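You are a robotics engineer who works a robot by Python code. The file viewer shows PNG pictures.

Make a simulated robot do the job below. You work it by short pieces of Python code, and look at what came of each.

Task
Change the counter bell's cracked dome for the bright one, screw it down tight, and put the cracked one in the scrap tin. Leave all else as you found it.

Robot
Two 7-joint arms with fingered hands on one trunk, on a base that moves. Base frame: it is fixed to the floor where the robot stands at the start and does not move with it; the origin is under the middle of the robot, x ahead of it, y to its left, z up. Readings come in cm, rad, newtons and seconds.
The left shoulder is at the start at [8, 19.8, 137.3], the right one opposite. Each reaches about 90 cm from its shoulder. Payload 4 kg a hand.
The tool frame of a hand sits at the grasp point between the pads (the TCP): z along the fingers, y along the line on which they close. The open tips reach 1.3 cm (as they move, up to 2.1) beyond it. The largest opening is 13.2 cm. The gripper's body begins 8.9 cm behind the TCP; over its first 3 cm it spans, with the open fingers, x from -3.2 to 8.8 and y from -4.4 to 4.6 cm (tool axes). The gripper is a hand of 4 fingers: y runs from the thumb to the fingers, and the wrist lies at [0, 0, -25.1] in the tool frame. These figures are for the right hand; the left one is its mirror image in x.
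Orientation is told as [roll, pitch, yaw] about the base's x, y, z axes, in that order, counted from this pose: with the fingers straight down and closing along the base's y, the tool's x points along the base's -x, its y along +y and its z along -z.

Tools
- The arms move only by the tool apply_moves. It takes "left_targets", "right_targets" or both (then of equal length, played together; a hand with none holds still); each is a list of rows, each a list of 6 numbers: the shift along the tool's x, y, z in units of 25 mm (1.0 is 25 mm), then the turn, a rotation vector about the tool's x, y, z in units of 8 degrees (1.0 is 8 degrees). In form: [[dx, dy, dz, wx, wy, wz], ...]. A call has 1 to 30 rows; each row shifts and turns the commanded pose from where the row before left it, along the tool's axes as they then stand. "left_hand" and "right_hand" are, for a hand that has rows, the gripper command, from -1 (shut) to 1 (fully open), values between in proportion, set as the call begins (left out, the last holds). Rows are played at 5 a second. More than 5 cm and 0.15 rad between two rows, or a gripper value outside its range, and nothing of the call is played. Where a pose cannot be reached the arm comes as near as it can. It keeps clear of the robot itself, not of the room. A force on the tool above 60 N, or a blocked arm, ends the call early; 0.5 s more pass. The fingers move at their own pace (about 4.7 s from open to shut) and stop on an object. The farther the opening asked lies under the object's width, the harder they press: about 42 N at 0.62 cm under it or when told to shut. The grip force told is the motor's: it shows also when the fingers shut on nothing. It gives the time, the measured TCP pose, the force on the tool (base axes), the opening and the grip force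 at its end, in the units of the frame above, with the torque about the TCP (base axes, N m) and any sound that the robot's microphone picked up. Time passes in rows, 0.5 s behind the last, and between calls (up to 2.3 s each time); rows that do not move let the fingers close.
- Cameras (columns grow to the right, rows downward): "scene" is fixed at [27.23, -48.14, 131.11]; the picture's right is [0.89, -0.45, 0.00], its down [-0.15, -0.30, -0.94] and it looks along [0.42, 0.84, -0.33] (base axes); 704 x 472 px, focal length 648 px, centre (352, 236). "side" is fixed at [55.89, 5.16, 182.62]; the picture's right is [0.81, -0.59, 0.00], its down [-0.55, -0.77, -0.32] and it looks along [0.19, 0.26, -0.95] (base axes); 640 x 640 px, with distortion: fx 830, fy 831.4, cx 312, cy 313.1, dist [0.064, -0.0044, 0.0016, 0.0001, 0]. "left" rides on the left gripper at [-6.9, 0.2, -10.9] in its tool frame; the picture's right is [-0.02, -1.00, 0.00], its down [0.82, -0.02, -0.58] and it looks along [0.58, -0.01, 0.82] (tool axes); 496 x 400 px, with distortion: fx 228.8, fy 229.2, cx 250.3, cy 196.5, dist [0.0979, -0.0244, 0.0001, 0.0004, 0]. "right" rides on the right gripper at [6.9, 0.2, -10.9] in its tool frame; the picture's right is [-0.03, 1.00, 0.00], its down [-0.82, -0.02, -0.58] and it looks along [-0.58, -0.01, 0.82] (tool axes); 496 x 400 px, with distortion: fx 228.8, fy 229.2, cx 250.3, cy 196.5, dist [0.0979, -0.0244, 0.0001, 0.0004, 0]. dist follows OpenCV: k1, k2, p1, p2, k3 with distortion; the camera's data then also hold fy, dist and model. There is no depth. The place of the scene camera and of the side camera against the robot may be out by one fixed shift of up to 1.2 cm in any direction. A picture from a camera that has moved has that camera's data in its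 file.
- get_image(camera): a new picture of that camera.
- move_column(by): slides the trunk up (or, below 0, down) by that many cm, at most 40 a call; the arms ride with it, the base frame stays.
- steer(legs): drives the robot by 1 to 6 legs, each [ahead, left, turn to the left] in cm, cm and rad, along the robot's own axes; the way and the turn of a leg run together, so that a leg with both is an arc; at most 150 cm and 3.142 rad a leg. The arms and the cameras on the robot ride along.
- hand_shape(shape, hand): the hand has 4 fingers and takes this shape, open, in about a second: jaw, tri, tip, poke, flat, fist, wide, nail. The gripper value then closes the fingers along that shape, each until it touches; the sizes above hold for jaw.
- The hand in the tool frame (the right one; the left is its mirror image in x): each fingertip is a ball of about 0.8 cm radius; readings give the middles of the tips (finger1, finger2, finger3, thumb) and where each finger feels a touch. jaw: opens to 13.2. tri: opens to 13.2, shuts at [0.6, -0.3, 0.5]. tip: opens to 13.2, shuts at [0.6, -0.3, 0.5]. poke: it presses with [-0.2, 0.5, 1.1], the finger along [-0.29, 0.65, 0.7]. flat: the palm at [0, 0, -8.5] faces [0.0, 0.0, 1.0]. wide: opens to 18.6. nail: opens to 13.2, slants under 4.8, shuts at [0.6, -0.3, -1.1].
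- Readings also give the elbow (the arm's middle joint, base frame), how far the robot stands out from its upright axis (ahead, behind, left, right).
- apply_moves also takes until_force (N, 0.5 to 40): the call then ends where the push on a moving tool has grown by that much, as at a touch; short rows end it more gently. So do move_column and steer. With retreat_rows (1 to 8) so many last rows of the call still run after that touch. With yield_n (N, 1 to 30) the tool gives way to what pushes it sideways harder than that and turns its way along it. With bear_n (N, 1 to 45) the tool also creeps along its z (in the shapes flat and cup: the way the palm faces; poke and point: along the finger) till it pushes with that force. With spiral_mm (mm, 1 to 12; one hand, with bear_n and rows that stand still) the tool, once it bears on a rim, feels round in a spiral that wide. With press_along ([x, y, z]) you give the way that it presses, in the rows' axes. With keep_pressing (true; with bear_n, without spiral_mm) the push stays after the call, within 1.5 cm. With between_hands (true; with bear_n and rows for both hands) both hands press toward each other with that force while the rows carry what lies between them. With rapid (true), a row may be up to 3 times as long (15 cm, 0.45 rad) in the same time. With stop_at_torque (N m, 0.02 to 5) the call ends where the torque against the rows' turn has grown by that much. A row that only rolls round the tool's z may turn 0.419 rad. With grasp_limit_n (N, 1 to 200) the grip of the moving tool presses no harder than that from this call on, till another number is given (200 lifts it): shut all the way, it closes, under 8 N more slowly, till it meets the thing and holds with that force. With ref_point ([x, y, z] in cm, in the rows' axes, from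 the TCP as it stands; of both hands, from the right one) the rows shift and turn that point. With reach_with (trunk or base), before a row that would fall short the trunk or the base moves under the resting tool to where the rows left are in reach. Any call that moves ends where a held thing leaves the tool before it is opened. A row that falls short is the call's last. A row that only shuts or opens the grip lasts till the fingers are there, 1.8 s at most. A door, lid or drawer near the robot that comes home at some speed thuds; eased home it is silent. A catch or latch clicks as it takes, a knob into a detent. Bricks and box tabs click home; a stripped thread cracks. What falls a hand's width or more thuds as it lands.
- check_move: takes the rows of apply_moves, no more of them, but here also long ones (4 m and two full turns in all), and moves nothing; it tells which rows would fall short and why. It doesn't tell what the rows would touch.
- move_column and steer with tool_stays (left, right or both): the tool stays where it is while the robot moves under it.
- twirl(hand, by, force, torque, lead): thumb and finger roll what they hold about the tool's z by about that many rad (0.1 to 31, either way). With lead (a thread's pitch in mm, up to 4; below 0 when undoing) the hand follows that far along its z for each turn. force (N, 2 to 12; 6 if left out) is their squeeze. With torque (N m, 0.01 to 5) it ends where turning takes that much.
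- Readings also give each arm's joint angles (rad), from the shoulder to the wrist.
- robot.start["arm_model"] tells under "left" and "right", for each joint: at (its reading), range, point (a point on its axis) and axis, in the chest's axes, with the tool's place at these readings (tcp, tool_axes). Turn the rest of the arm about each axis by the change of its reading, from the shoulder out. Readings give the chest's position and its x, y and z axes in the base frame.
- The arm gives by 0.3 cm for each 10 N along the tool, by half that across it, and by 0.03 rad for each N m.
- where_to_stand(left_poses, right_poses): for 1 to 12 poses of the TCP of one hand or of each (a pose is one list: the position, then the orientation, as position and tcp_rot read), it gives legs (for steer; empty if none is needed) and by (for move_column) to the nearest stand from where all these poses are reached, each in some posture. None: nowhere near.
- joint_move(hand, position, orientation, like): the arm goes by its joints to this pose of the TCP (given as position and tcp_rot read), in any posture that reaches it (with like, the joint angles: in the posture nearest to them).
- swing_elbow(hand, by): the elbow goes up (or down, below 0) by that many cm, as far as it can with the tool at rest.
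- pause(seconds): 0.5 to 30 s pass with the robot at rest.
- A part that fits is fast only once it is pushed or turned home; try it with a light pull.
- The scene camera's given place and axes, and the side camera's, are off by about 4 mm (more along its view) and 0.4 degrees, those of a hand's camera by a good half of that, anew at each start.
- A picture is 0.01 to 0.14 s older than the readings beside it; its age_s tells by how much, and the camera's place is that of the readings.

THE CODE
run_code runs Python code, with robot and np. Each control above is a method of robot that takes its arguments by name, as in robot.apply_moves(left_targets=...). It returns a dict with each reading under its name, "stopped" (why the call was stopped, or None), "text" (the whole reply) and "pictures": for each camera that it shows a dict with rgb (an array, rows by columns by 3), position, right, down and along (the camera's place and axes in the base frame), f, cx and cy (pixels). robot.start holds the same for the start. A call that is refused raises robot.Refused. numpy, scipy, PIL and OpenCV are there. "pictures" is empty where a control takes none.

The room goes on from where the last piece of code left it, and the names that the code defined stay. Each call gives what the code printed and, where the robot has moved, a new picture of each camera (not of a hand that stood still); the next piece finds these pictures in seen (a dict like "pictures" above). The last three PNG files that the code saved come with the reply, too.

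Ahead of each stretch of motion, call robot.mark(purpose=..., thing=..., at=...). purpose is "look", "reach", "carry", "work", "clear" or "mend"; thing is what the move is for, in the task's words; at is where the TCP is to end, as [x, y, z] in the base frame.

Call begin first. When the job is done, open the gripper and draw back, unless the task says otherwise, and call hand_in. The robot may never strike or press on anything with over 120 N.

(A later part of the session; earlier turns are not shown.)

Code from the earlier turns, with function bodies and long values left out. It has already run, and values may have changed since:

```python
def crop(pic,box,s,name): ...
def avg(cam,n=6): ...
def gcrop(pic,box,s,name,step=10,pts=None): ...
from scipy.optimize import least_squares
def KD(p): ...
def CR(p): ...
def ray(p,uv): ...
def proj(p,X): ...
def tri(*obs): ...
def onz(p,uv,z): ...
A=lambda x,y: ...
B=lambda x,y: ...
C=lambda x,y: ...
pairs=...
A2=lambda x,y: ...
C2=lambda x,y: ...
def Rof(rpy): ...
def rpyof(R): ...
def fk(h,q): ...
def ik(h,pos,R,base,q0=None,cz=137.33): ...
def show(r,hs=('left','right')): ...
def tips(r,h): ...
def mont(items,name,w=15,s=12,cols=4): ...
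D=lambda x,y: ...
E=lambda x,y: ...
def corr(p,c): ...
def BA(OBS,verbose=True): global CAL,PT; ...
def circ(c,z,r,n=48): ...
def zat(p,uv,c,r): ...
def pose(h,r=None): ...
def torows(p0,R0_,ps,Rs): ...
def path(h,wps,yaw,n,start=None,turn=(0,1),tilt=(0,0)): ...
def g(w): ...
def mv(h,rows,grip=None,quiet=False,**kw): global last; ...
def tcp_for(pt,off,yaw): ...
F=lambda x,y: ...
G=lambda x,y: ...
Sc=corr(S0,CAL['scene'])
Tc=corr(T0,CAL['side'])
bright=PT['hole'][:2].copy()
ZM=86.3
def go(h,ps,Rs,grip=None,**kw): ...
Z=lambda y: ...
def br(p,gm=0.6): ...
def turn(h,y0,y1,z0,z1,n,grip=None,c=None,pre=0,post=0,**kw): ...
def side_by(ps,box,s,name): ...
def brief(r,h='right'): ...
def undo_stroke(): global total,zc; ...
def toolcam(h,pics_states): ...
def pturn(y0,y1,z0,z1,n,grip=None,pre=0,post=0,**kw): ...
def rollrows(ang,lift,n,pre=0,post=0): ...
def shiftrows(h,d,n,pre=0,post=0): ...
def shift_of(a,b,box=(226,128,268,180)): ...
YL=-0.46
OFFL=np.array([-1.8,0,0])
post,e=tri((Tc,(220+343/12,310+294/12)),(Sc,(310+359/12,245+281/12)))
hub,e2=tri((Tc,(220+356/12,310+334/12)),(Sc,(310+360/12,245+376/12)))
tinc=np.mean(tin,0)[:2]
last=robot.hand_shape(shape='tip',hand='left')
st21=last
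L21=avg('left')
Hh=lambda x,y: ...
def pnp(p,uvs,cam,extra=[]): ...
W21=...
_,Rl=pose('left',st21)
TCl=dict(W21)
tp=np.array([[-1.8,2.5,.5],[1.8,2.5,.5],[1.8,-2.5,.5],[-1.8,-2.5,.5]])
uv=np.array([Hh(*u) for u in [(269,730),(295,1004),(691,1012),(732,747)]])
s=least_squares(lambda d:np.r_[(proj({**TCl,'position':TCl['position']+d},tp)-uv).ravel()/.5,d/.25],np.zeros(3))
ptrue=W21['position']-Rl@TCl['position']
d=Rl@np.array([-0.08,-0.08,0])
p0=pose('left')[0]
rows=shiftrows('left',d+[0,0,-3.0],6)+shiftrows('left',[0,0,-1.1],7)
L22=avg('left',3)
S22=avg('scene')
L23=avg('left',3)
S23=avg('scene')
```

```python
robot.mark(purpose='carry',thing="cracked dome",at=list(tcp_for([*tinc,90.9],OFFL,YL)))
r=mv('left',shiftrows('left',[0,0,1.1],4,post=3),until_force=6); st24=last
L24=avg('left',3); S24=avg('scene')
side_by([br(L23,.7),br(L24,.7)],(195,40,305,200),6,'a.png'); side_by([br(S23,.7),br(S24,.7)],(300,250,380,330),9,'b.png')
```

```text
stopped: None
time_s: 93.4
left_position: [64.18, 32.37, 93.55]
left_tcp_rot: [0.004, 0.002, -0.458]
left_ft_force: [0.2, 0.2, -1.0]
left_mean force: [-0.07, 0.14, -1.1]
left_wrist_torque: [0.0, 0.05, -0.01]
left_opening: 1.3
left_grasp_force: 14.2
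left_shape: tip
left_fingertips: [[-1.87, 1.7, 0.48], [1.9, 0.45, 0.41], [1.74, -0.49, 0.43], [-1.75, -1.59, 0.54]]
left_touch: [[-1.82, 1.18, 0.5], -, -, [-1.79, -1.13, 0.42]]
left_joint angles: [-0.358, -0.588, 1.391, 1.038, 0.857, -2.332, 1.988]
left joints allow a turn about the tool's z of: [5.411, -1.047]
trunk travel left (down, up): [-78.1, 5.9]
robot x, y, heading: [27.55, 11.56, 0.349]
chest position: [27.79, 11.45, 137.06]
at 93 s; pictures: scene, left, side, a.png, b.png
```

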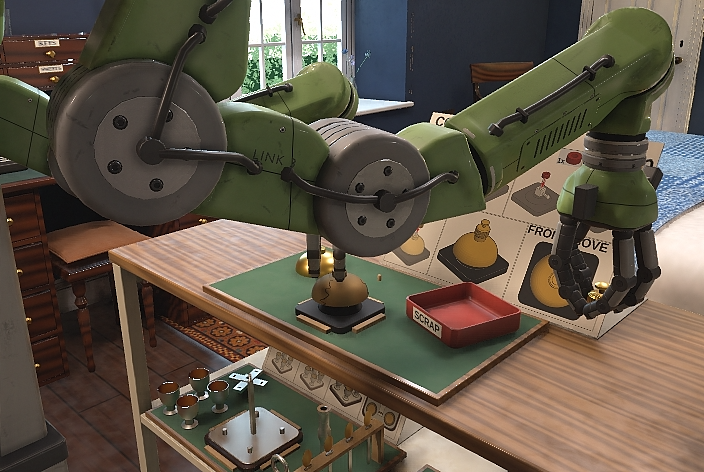

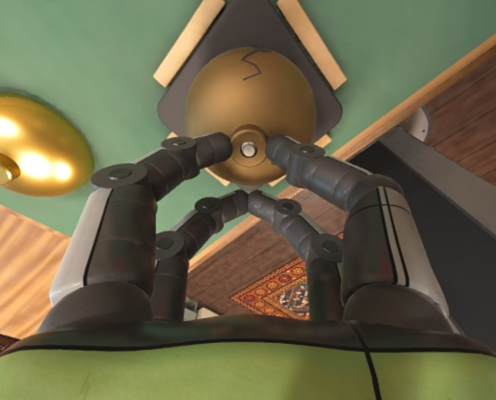

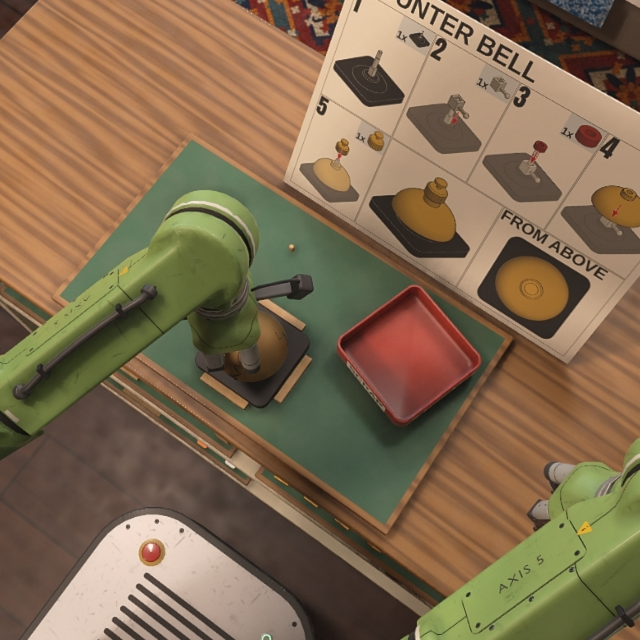

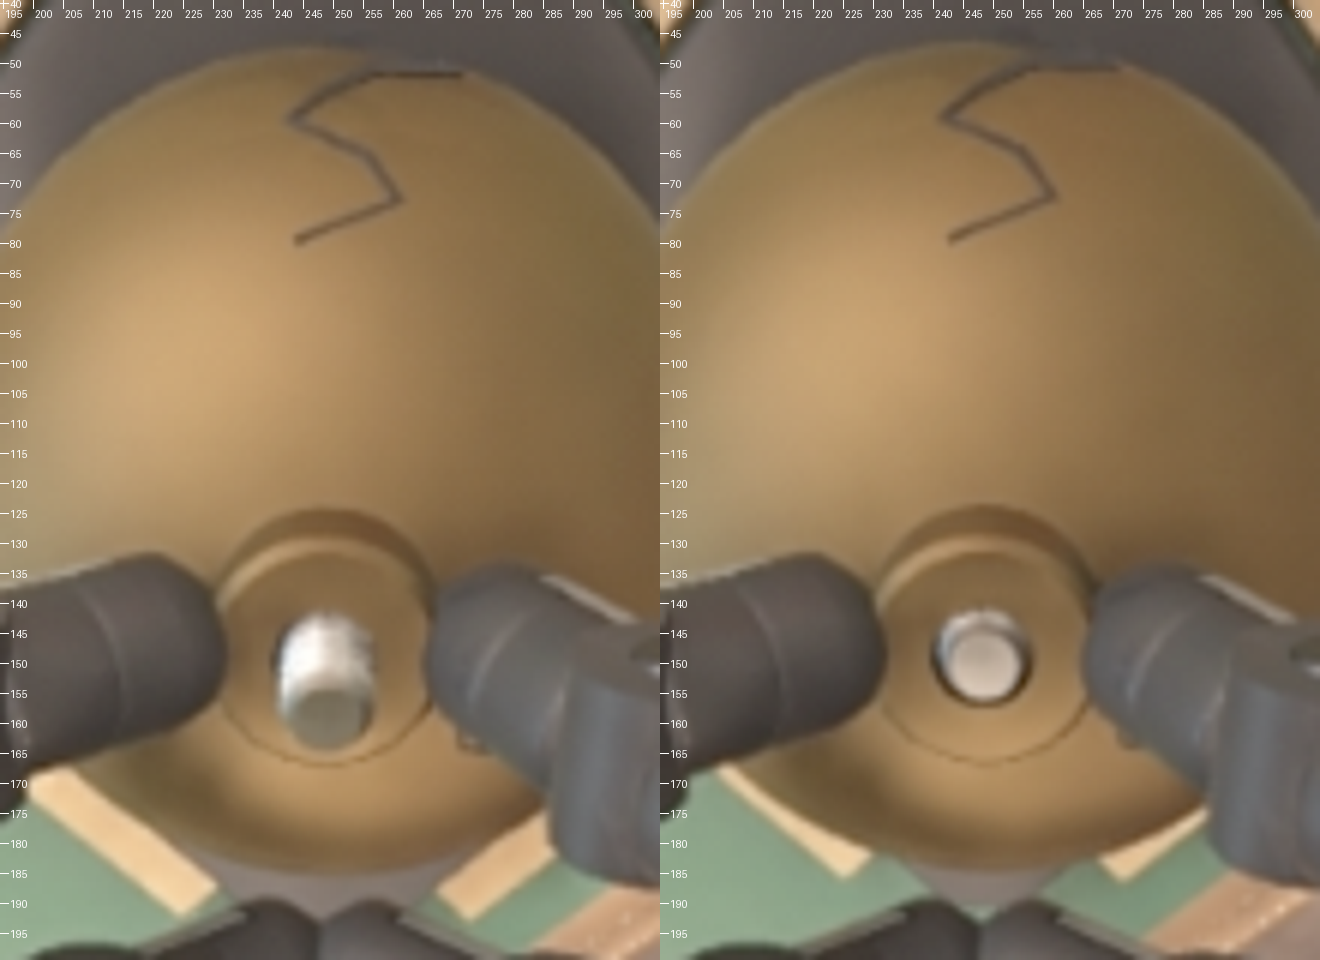

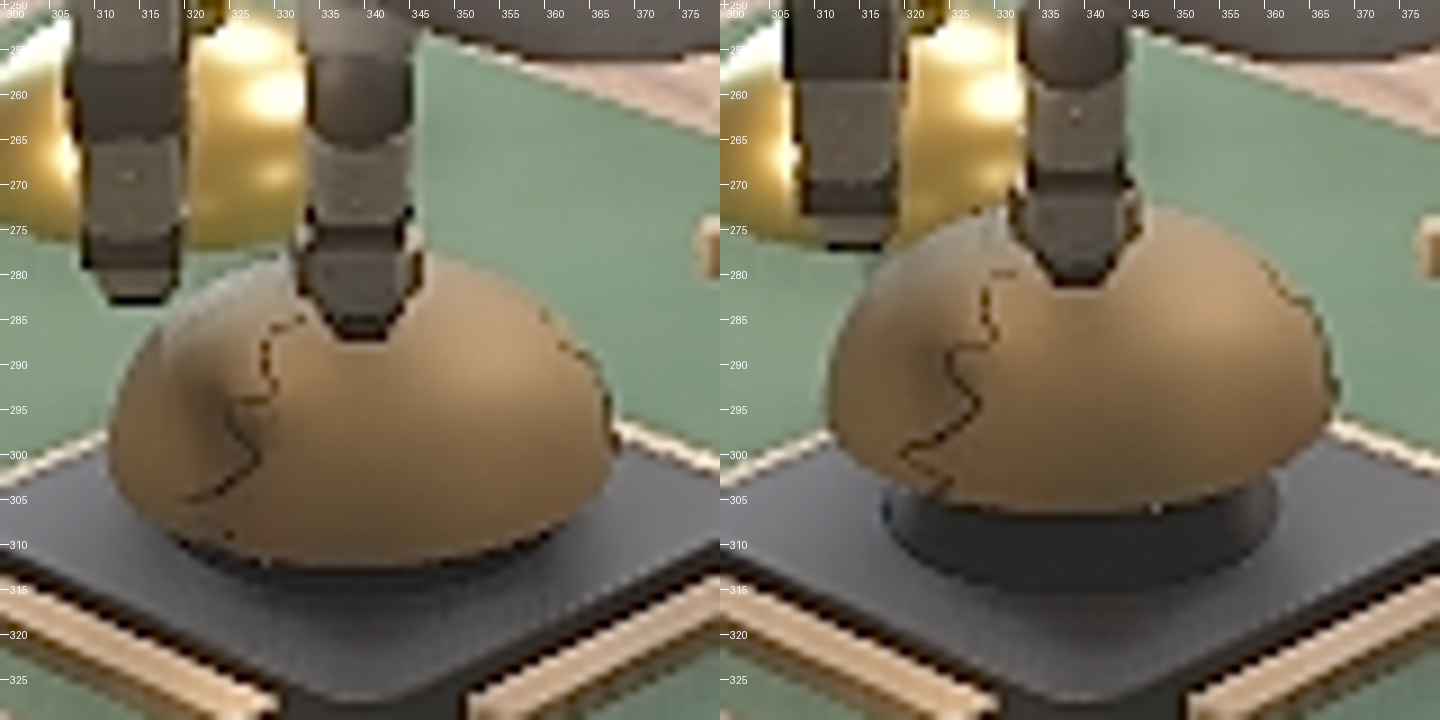

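```python
p0=pose('left')[0]; tt=tcp_for([*tinc,94.6],OFFL,YL)
wp=[p0+[0,0,2.5],p0+[0,0,5.3],p0+[3,-2.3,6.3],tt+[-2.2,1.7,3.0],tt]
rows=path('left',wp,YL,20); ck=robot.check_move(left_targets=rows)['text']; print(ck); assert ck.startswith('every row')
r=mv('left',rows); st25=last
L25=avg('left',3); S25=avg('scene'); T25=avg('side')
gcrop(S25,(290,250,400,340),9,'a.png'); gcrop(S25,(395,240,535,360),7,'b.png',10,proj(Sc,circ(tinc,90.3,4.25))-.5); gcrop(T25,(325,270,495,440),6,'c.png',10,proj(Tc,circ(tinc,90.3,4.25))-.5)
```

```text
every row is in reach
left fingertips at the last pose, as now bent (base frame): [[81.2, 21.8, 94.4], [77.4, 22.3, 94.4], [77.0, 21.4, 94.4], [79.7, 18.8, 94.3]]
stopped: None
time_s: 97.9
left_position: [78.7, 21.03, 94.74]
left_tcp_rot: [-0.005, 0.001, -0.463]
left_ft_force: [0.3, 0.1, -1.5]
left_wrist_torque: [0.01, 0.0, -0.01]
left_opening: 1.26
left_grasp_force: 14.2
left_shape: tip
left_fingertips: [[-1.87, 1.7, 0.48], [1.9, 0.45, 0.41], [1.74, -0.49, 0.43], [-1.75, -1.59, 0.54]]
left_touch: [[-1.84, 1.25, 0.51], -, -, [-1.85, -1.06, 0.52]]
left_joint angles: [-0.572, 0.227, 0.986, 0.534, 0.763, -2.175, 2.096]
left joints allow a turn about the tool's z of: [5.411, -1.047]
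trunk travel left (down, up): [-78.1, 5.9]
robot x, y, heading: [27.55, 11.56, 0.349]
chest position: [27.77, 11.41, 137.13]
at 98 s; pictures: scene, left, side, a.png, b.png, c.png
```

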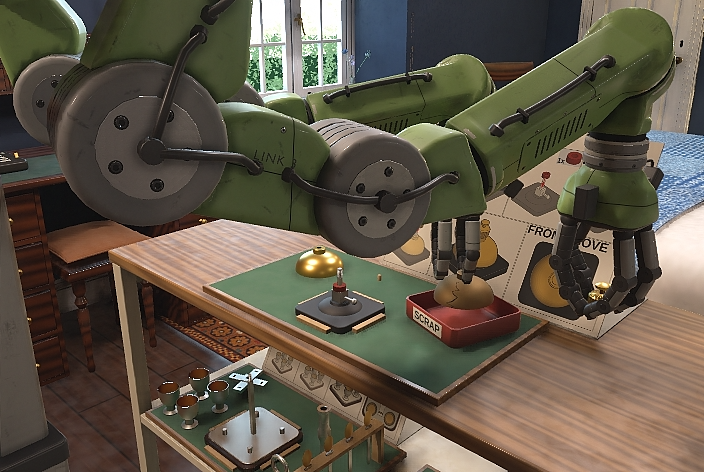

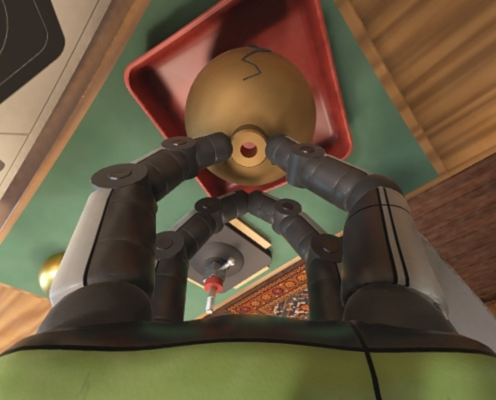

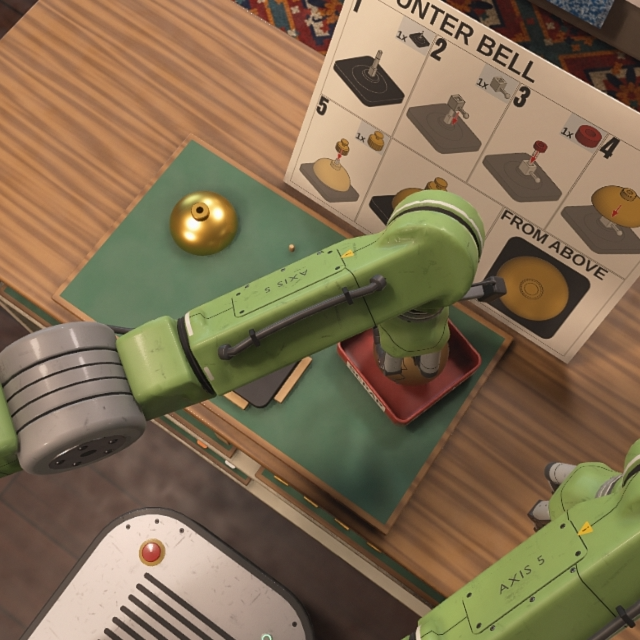

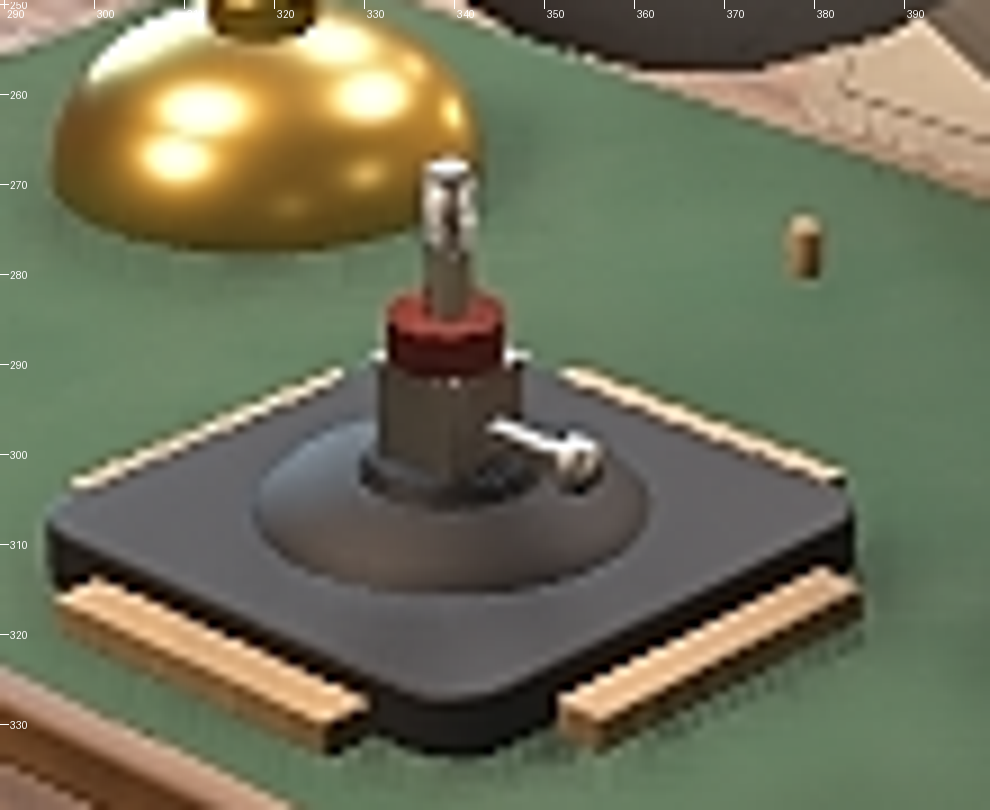

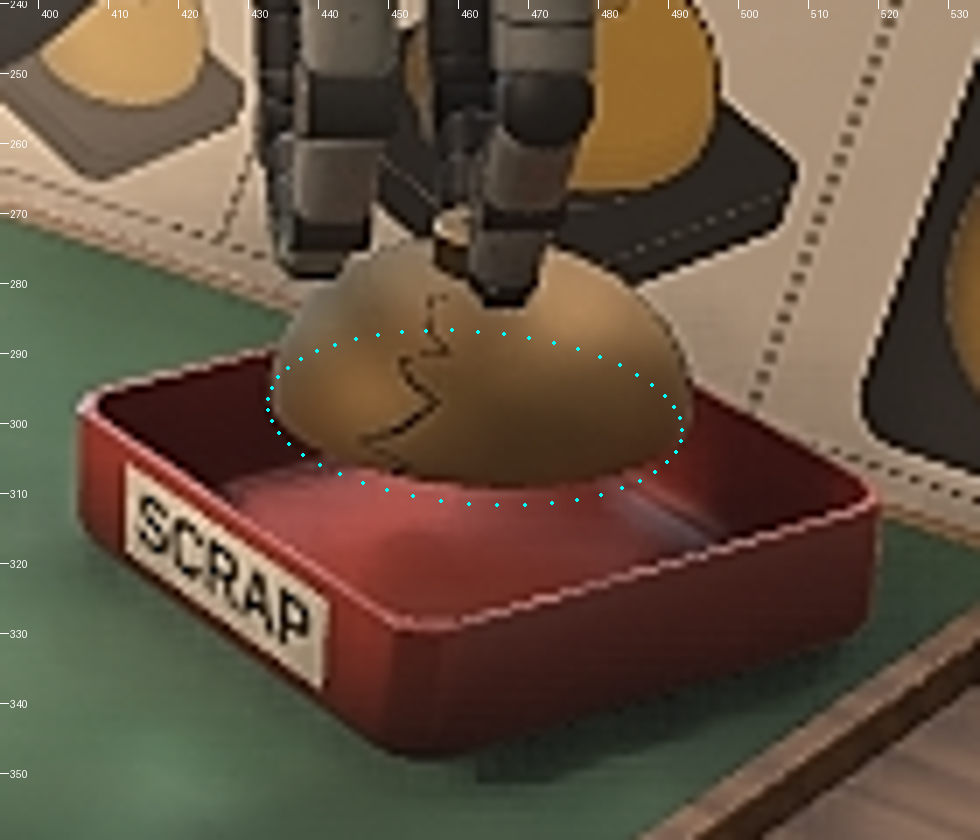

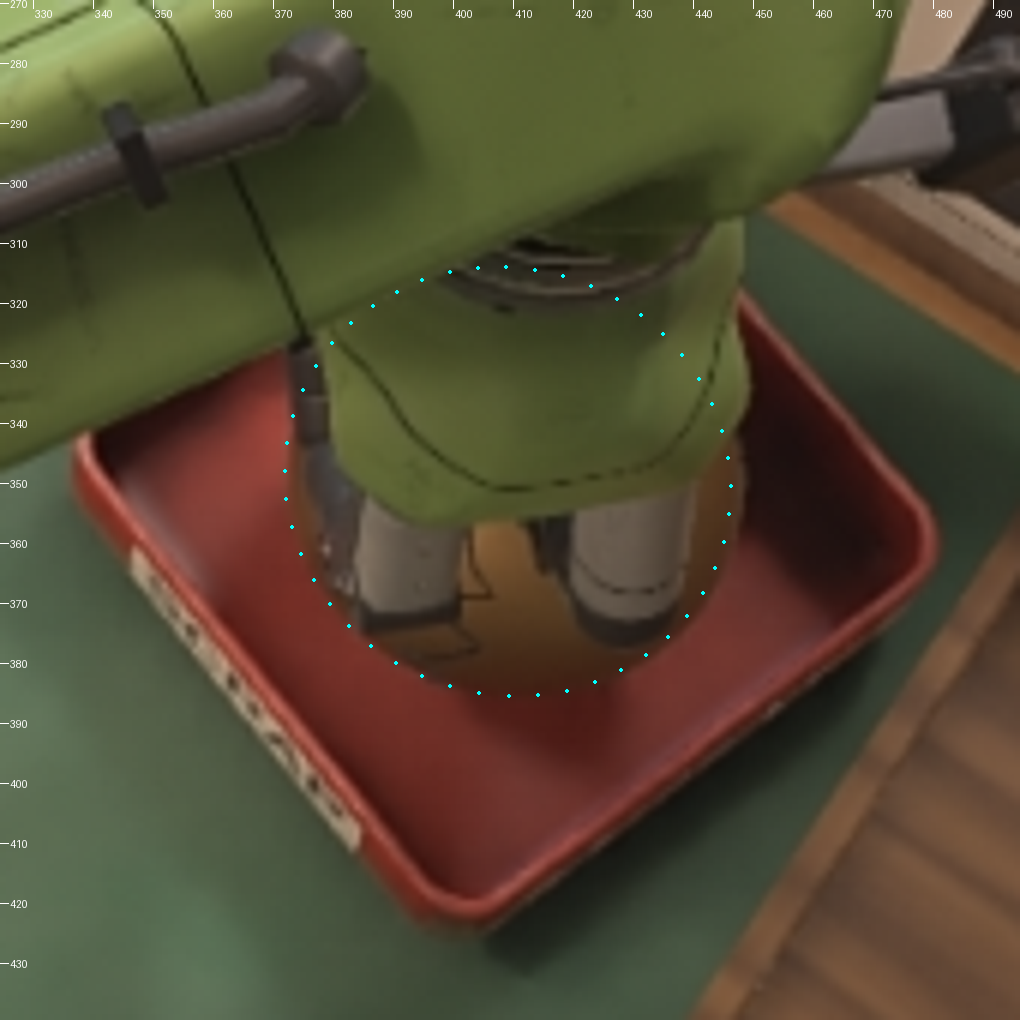

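```python
r=mv('left',shiftrows('left',[-0.1,0,-3.2],6)+shiftrows('left',[0,0,-1.4],7),until_force=2.5)
S26=avg('scene',3); gcrop(S26,(395,240,535,360),7,'b.png',10)
```

```text
stopped: stopped in row 11 (left hand): the force on the tool changed by as much as was asked; the commanded pose now lies on the row's line, as far along as the tool got
time_s: 100.7
left_position: [78.67, 21.15, 90.98]
left_tcp_rot: [-0.002, -0.003, -0.462]
left_ft_force: [-0.1, 0.0, -0.4]
left_wrist_torque: [0.09, -0.06, 0.05]
left_opening: 1.26
left_grasp_force: 13.9
left_shape: tip
left_fingertips: [[-1.75, 1.64, 0.36], [1.9, 0.45, 0.41], [1.74, -0.49, 0.43], [-1.75, -1.59, 0.54]]
left_touch: [[-1.77, 1.28, 0.63], -, -, [-1.83, -1.09, 0.48]]
left_joint angles: [-0.572, 0.234, 0.892, 0.546, 0.691, -2.051, 2.025]
left joints allow a turn about the tool's z of: [5.236, -1.047]
trunk travel left (down, up): [-78.0, 6.0]
robot x, y, heading: [27.55, 11.56, 0.349]
chest position: [27.76, 11.4, 137.12]
stopped in row 11 (left hand): the force on the tool changed by as much as was asked; the commanded pose now lies on the row's line, as far along as the tool got
at 101 s; pictures: scene, left, side, b.png
```

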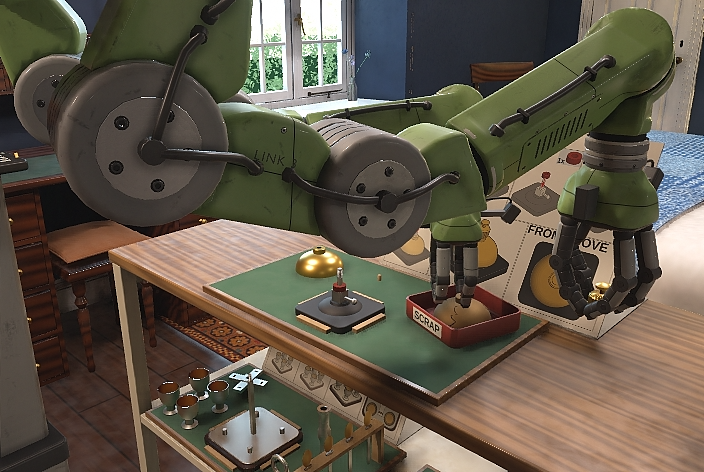

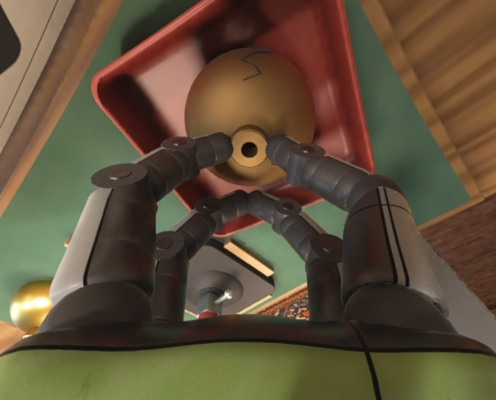

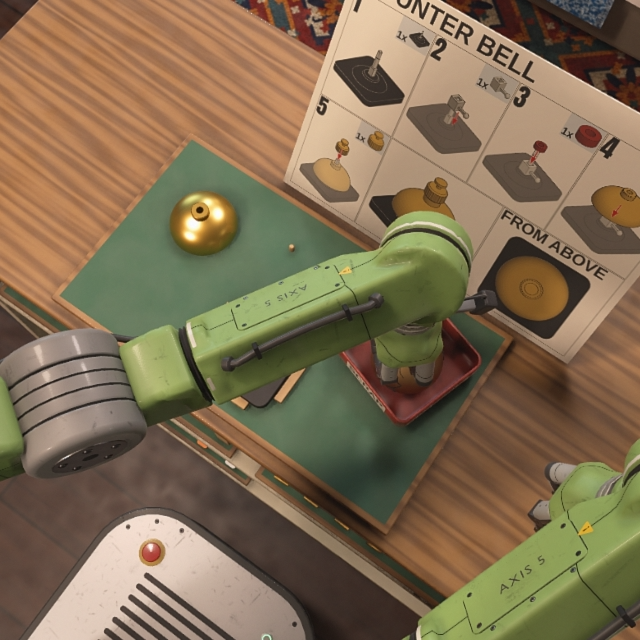

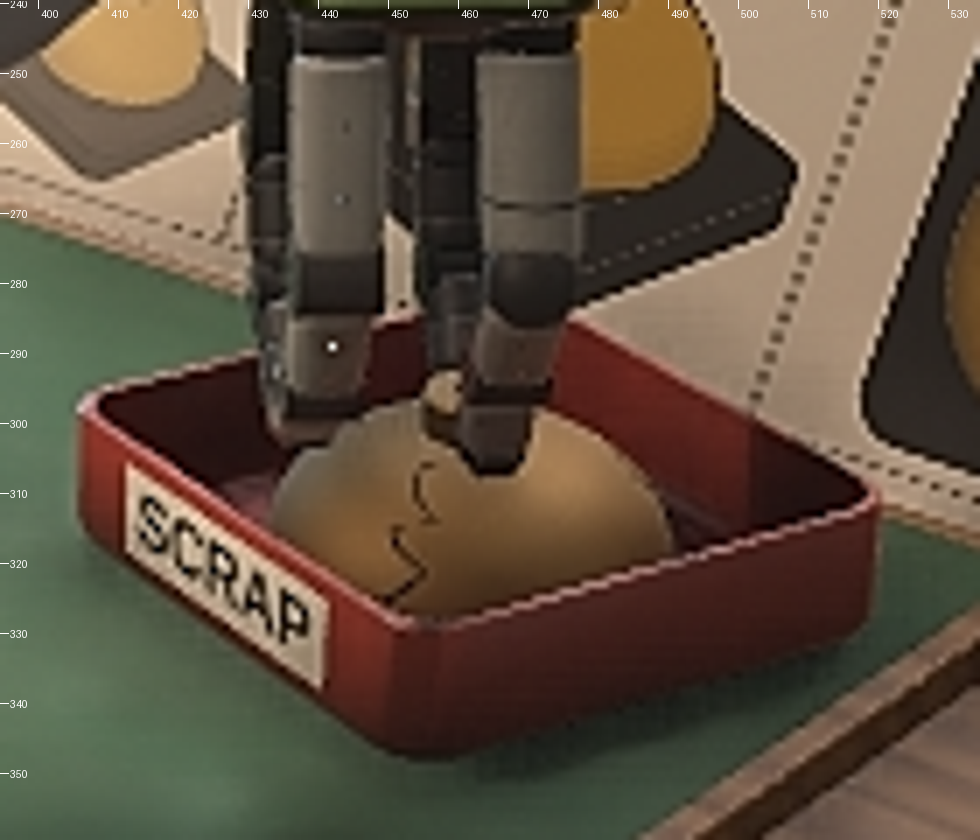

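```python
p0=pose('left')[0]
robot.mark(purpose='clear',thing="cracked dome",at=list(p0))
r=mv('left',[[0.]*6],g(3.0),quiet=True); brief(r,'left')
assert r['left_opening']>2.5
tb=tcp_for([*bright,93.3],OFFL,YL)
wp=[p0+[0,0,2.2],p0+[-1.2,4,4.4],tb+[1.3,-4,2.0],tb]
rows=path('left',wp,YL,16); ck=robot.check_move(left_targets=rows)['text']; print(ck); assert ck.startswith('every row')
robot.mark(purpose='reach',thing="bright dome",at=list(tb))
r=mv('left',rows); st27=last
L27=avg('left',3); S27=avg('scene'); T27=avg('side')
gcrop(L27,(180,30,320,200),6,'a.png',10,proj(TCl,np.vstack([circ([-1.8,0],3.0,1.08,16),[-1.8,0,3.0],circ([-1.8,0],7.1,4.25)]))-.5)
gcrop(S27,(280,220,380,310),10,'b.png',10,proj(Sc,tips(last,'left'))-.5); gcrop(T27,(210,310,300,390),10,'c.png',10,proj(Tc,post)-.5)
```

```text
None position=[78.66, 21.14, 90.99] tcp_rot=[-0.003, -0.003, -0.462] ft_force=[0.3, 0.2, -0.7] mean force=[-0.1, 0.02, 0.18] wrist_torque=[-0.01, -0.01, -0.03] opening=2.98 grasp_force=0.1 fingertips=[[-1.82, 2.46, 0.48], [1.81, 2.26, 0.47], [1.74, -2.33, 0.45], [-1.83, -2.4, 0.54]] [('right_touch', [[1.72, 1.28, 0.48], None, None, [1.67, -1.39, 0.47]])]
every row is in reach
left fingertips at the last pose, as now bent (base frame): [[71.6, 51.1, 92.8], [68.3, 52.6, 92.8], [66.3, 48.5, 92.8], [69.5, 46.9, 92.8]]
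stopped: None
time_s: 105.9
left_position: [68.92, 49.75, 93.17]
left_tcp_rot: [-0.006, -0.007, -0.462]
left_ft_force: [0.2, -0.1, -0.2]
left_wrist_torque: [0.01, -0.01, -0.04]
left_opening: 2.98
left_grasp_force: 0.0
left_shape: tip
left_fingertips: [[-1.75, 2.26, 0.49], [1.81, 2.26, 0.47], [1.74, -2.33, 0.45], [-1.83, -2.4, 0.54]]
left_joint angles: [0.058, -0.169, 1.183, 0.81, 0.845, -2.295, 1.545]
left joints allow a turn about the tool's z of: [4.887, -1.571]
trunk travel left (down, up): [-78.0, 6.0]
robot x, y, heading: [27.55, 11.56, 0.349]
chest position: [27.74, 11.49, 136.82]
at 106 s; pictures: scene, left, side, a.png, b.png, c.png
```

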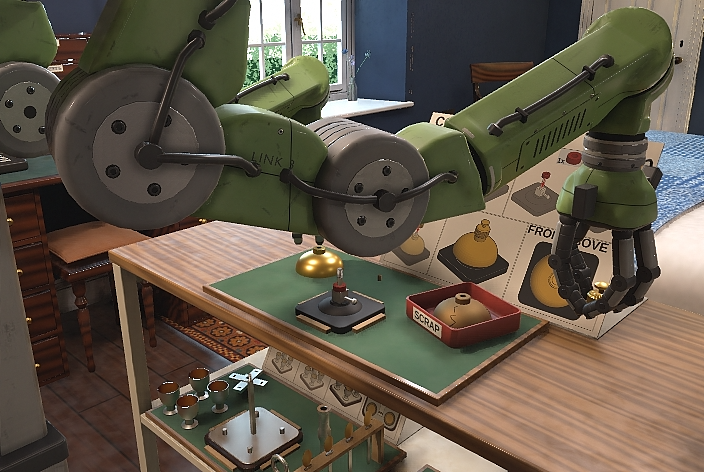

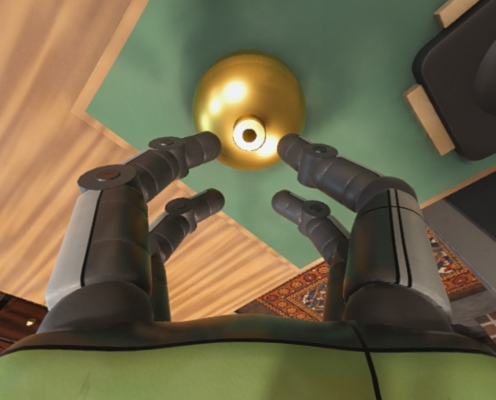

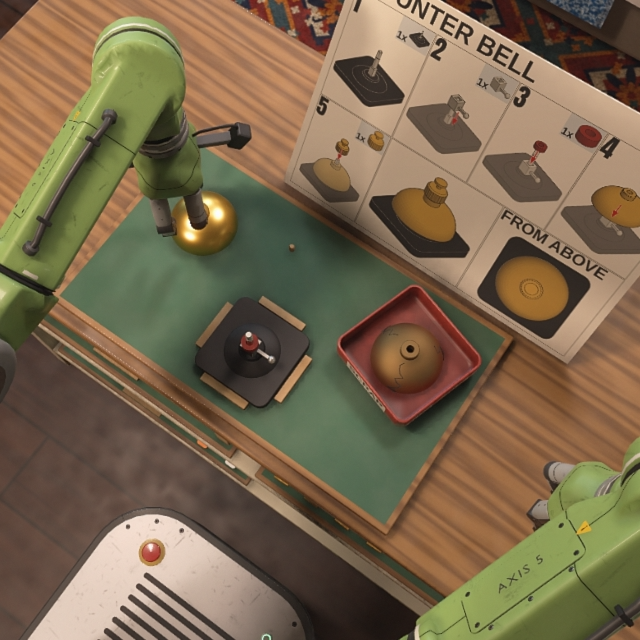

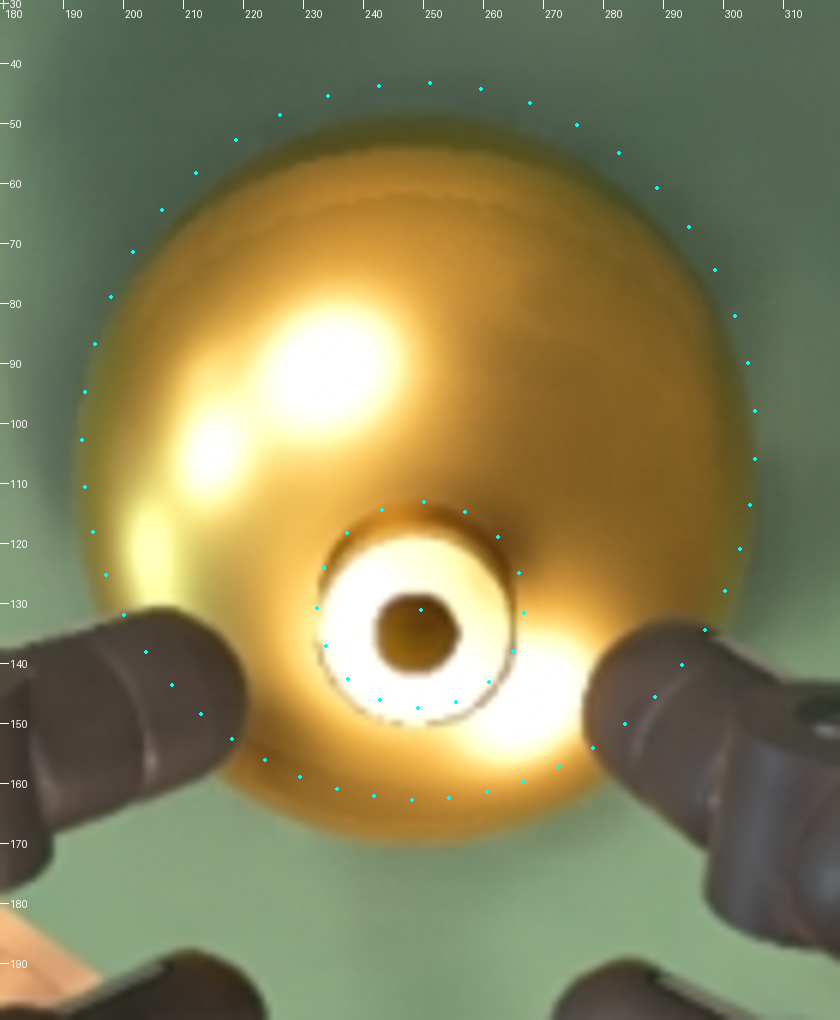

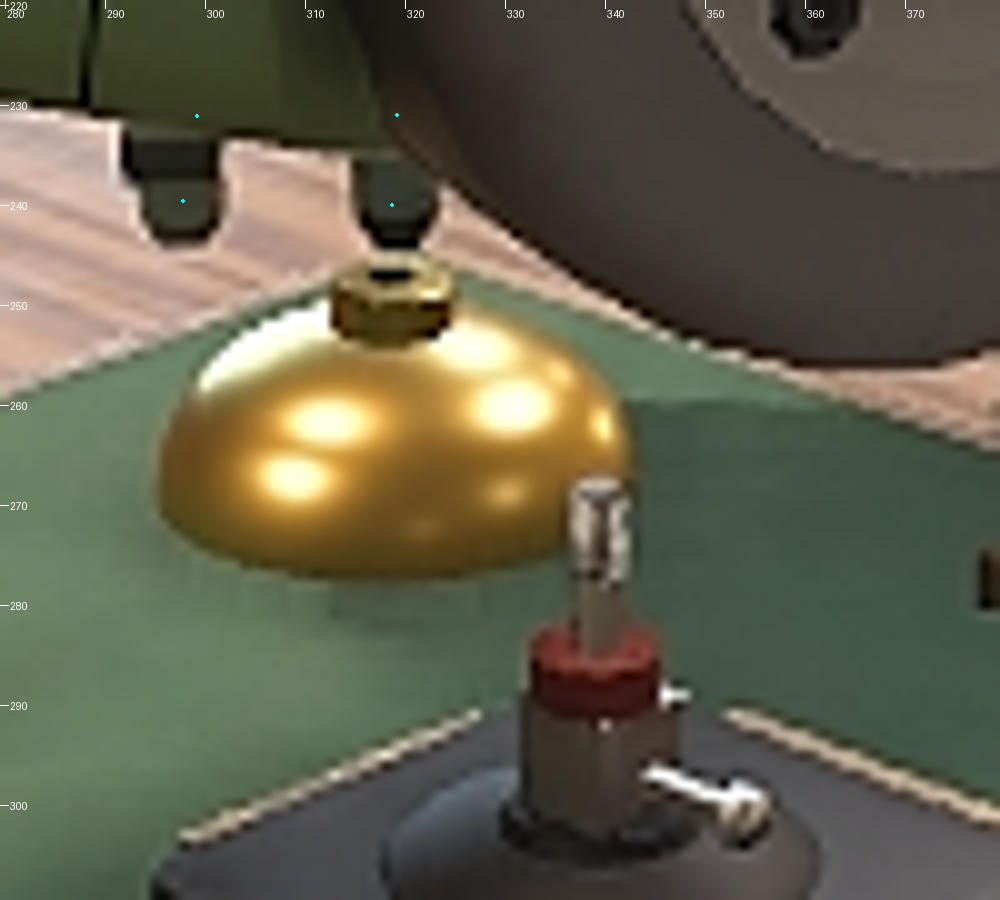

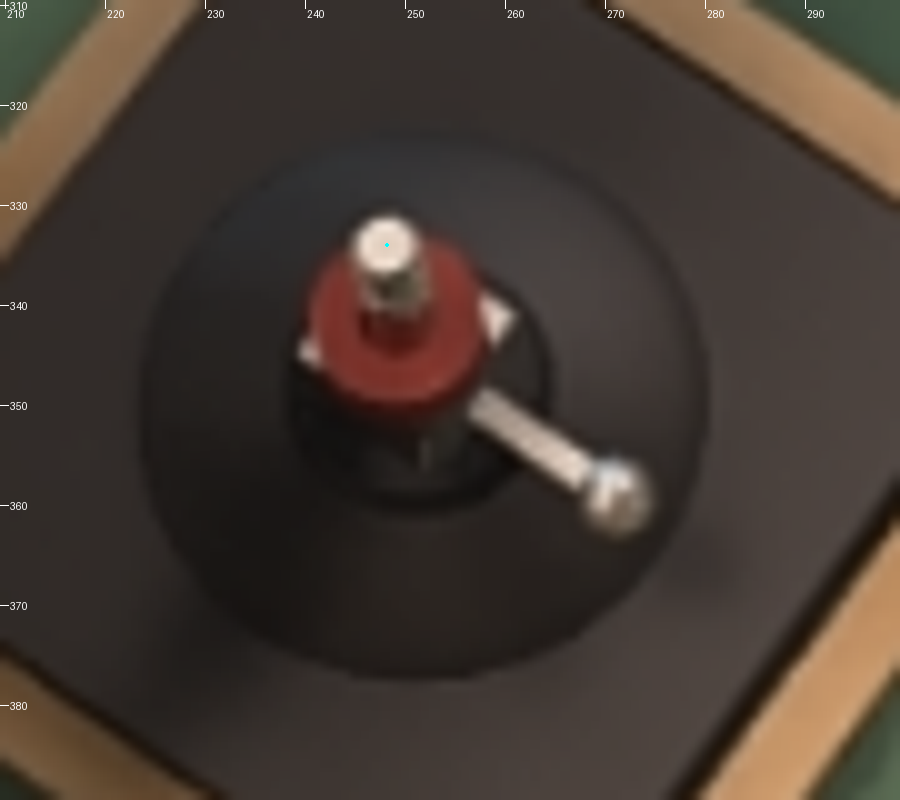

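```python
p0,Rl=pose('left'); ht=onz(TCl,(249.6,135.5),2.85); print(ht)
hb=p0+Rl@ht; tgt=tcp_for([*hb[:2],91.2],[-1.8,0.03,0],YL); print(tgt)
robot.mark(purpose='reach',thing="bright dome",at=[*tgt[:2],90.6])
rows=path('left',[tgt],YL,5)+[[0,0,0.16/2.5,0,0,0]]*6
r=mv('left',rows,until_force=2.5); st28=last
L28=avg('left',3)
side_by([br(L22,.7),L28],(195,40,305,200),6,'a.png')
```

```text
[-1.615  0.027  2.85 ]
[68.761 49.802 91.2  ]
stopped: None
time_s: 108.6
left_position: [68.74, 49.74, 90.53]
left_tcp_rot: [0.004, 0.006, -0.462]
left_ft_force: [1.0, 0.4, 1.7]
left_wrist_torque: [0.0, -0.06, 0.02]
left_opening: 3.01
left_grasp_force: 0.1
left_shape: tip
left_fingertips: [[-1.87, 2.4, 0.5], [1.81, 2.26, 0.47], [1.74, -2.33, 0.45], [-1.83, -2.4, 0.54]]
left_touch: [[-2.03, 2.28, 1.37], -, -, -]
left_joint angles: [0.052, -0.166, 1.108, 0.826, 0.773, -2.204, 1.487]
left joints allow a turn about the tool's z of: [4.712, -1.571]
trunk travel left (down, up): [-78.0, 6.0]
robot x, y, heading: [27.55, 11.56, 0.349]
chest position: [27.73, 11.47, 136.82]
at 109 s; pictures: scene, left, side, a.png
```

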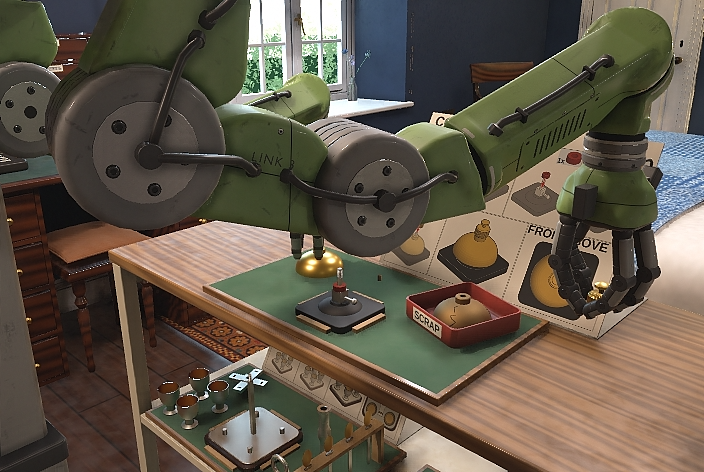

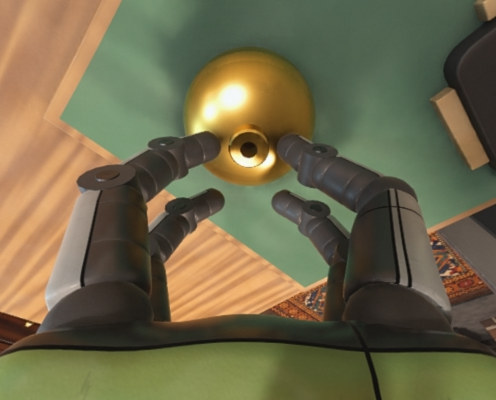

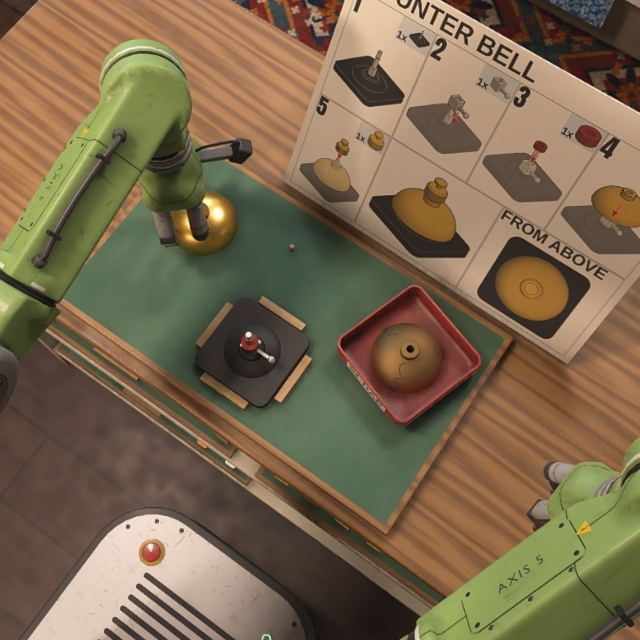

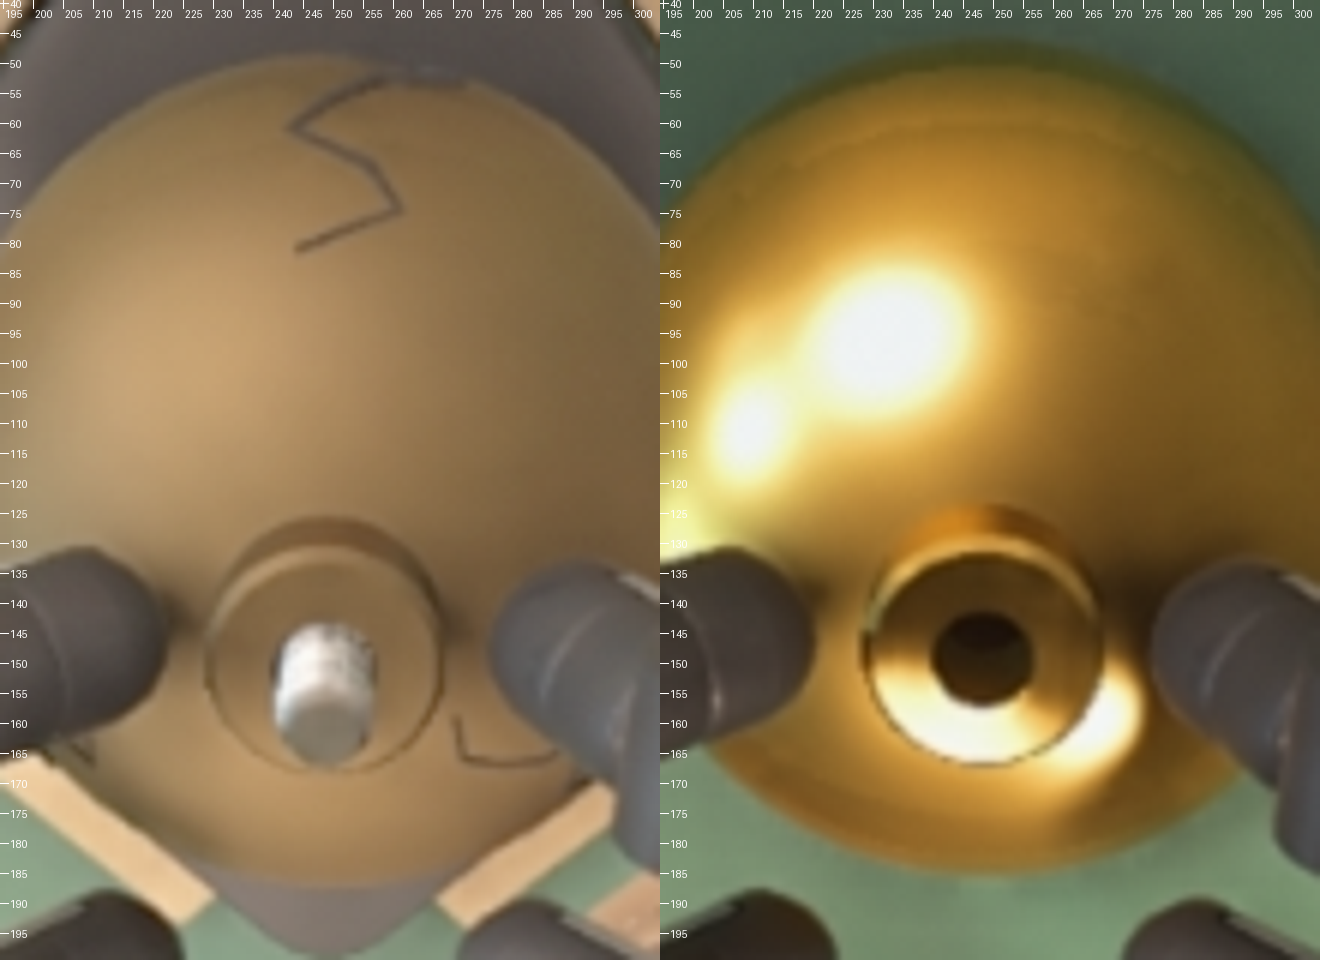

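```python
r=mv('left',[[0,0,-0.08/2.5,0,0,0]]+[[0.]*6]*7,-1,grasp_limit_n=14); st29=last
L29=avg('left',3)
side_by([br(L23,.7),L29],(195,40,305,200),6,'a.png')
```

```text
stopped: None
time_s: 113.5
left_position: [68.92, 49.99, 90.84]
left_tcp_rot: [0.016, 0.003, -0.46]
left_ft_force: [0.4, 1.5, 6.3]
left_mean force: [0.7, 1.71, 6.18]
left_wrist_torque: [0.08, -0.16, 0.07]
left_opening: 0.7
left_grasp_force: 14.0
left_shape: tip
left_fingertips: [[-1.78, 1.28, 0.53], [1.77, 0.48, 0.48], [1.82, -0.56, 0.49], [-1.88, -1.78, 0.63]]
left_touch: [[-1.88, 1.03, 1.12], -, -, [-1.78, -1.31, 0.51]]
left_joint angles: [0.052, -0.166, 1.114, 0.829, 0.77, -2.206, 1.494]
left joints allow a turn about the tool's z of: [4.712, -1.571]
trunk travel left (down, up): [-78.0, 6.0]
robot x, y, heading: [27.55, 11.56, 0.349]
chest position: [27.69, 11.46, 136.82]
at 114 s; pictures: scene, left, side, a.png
```

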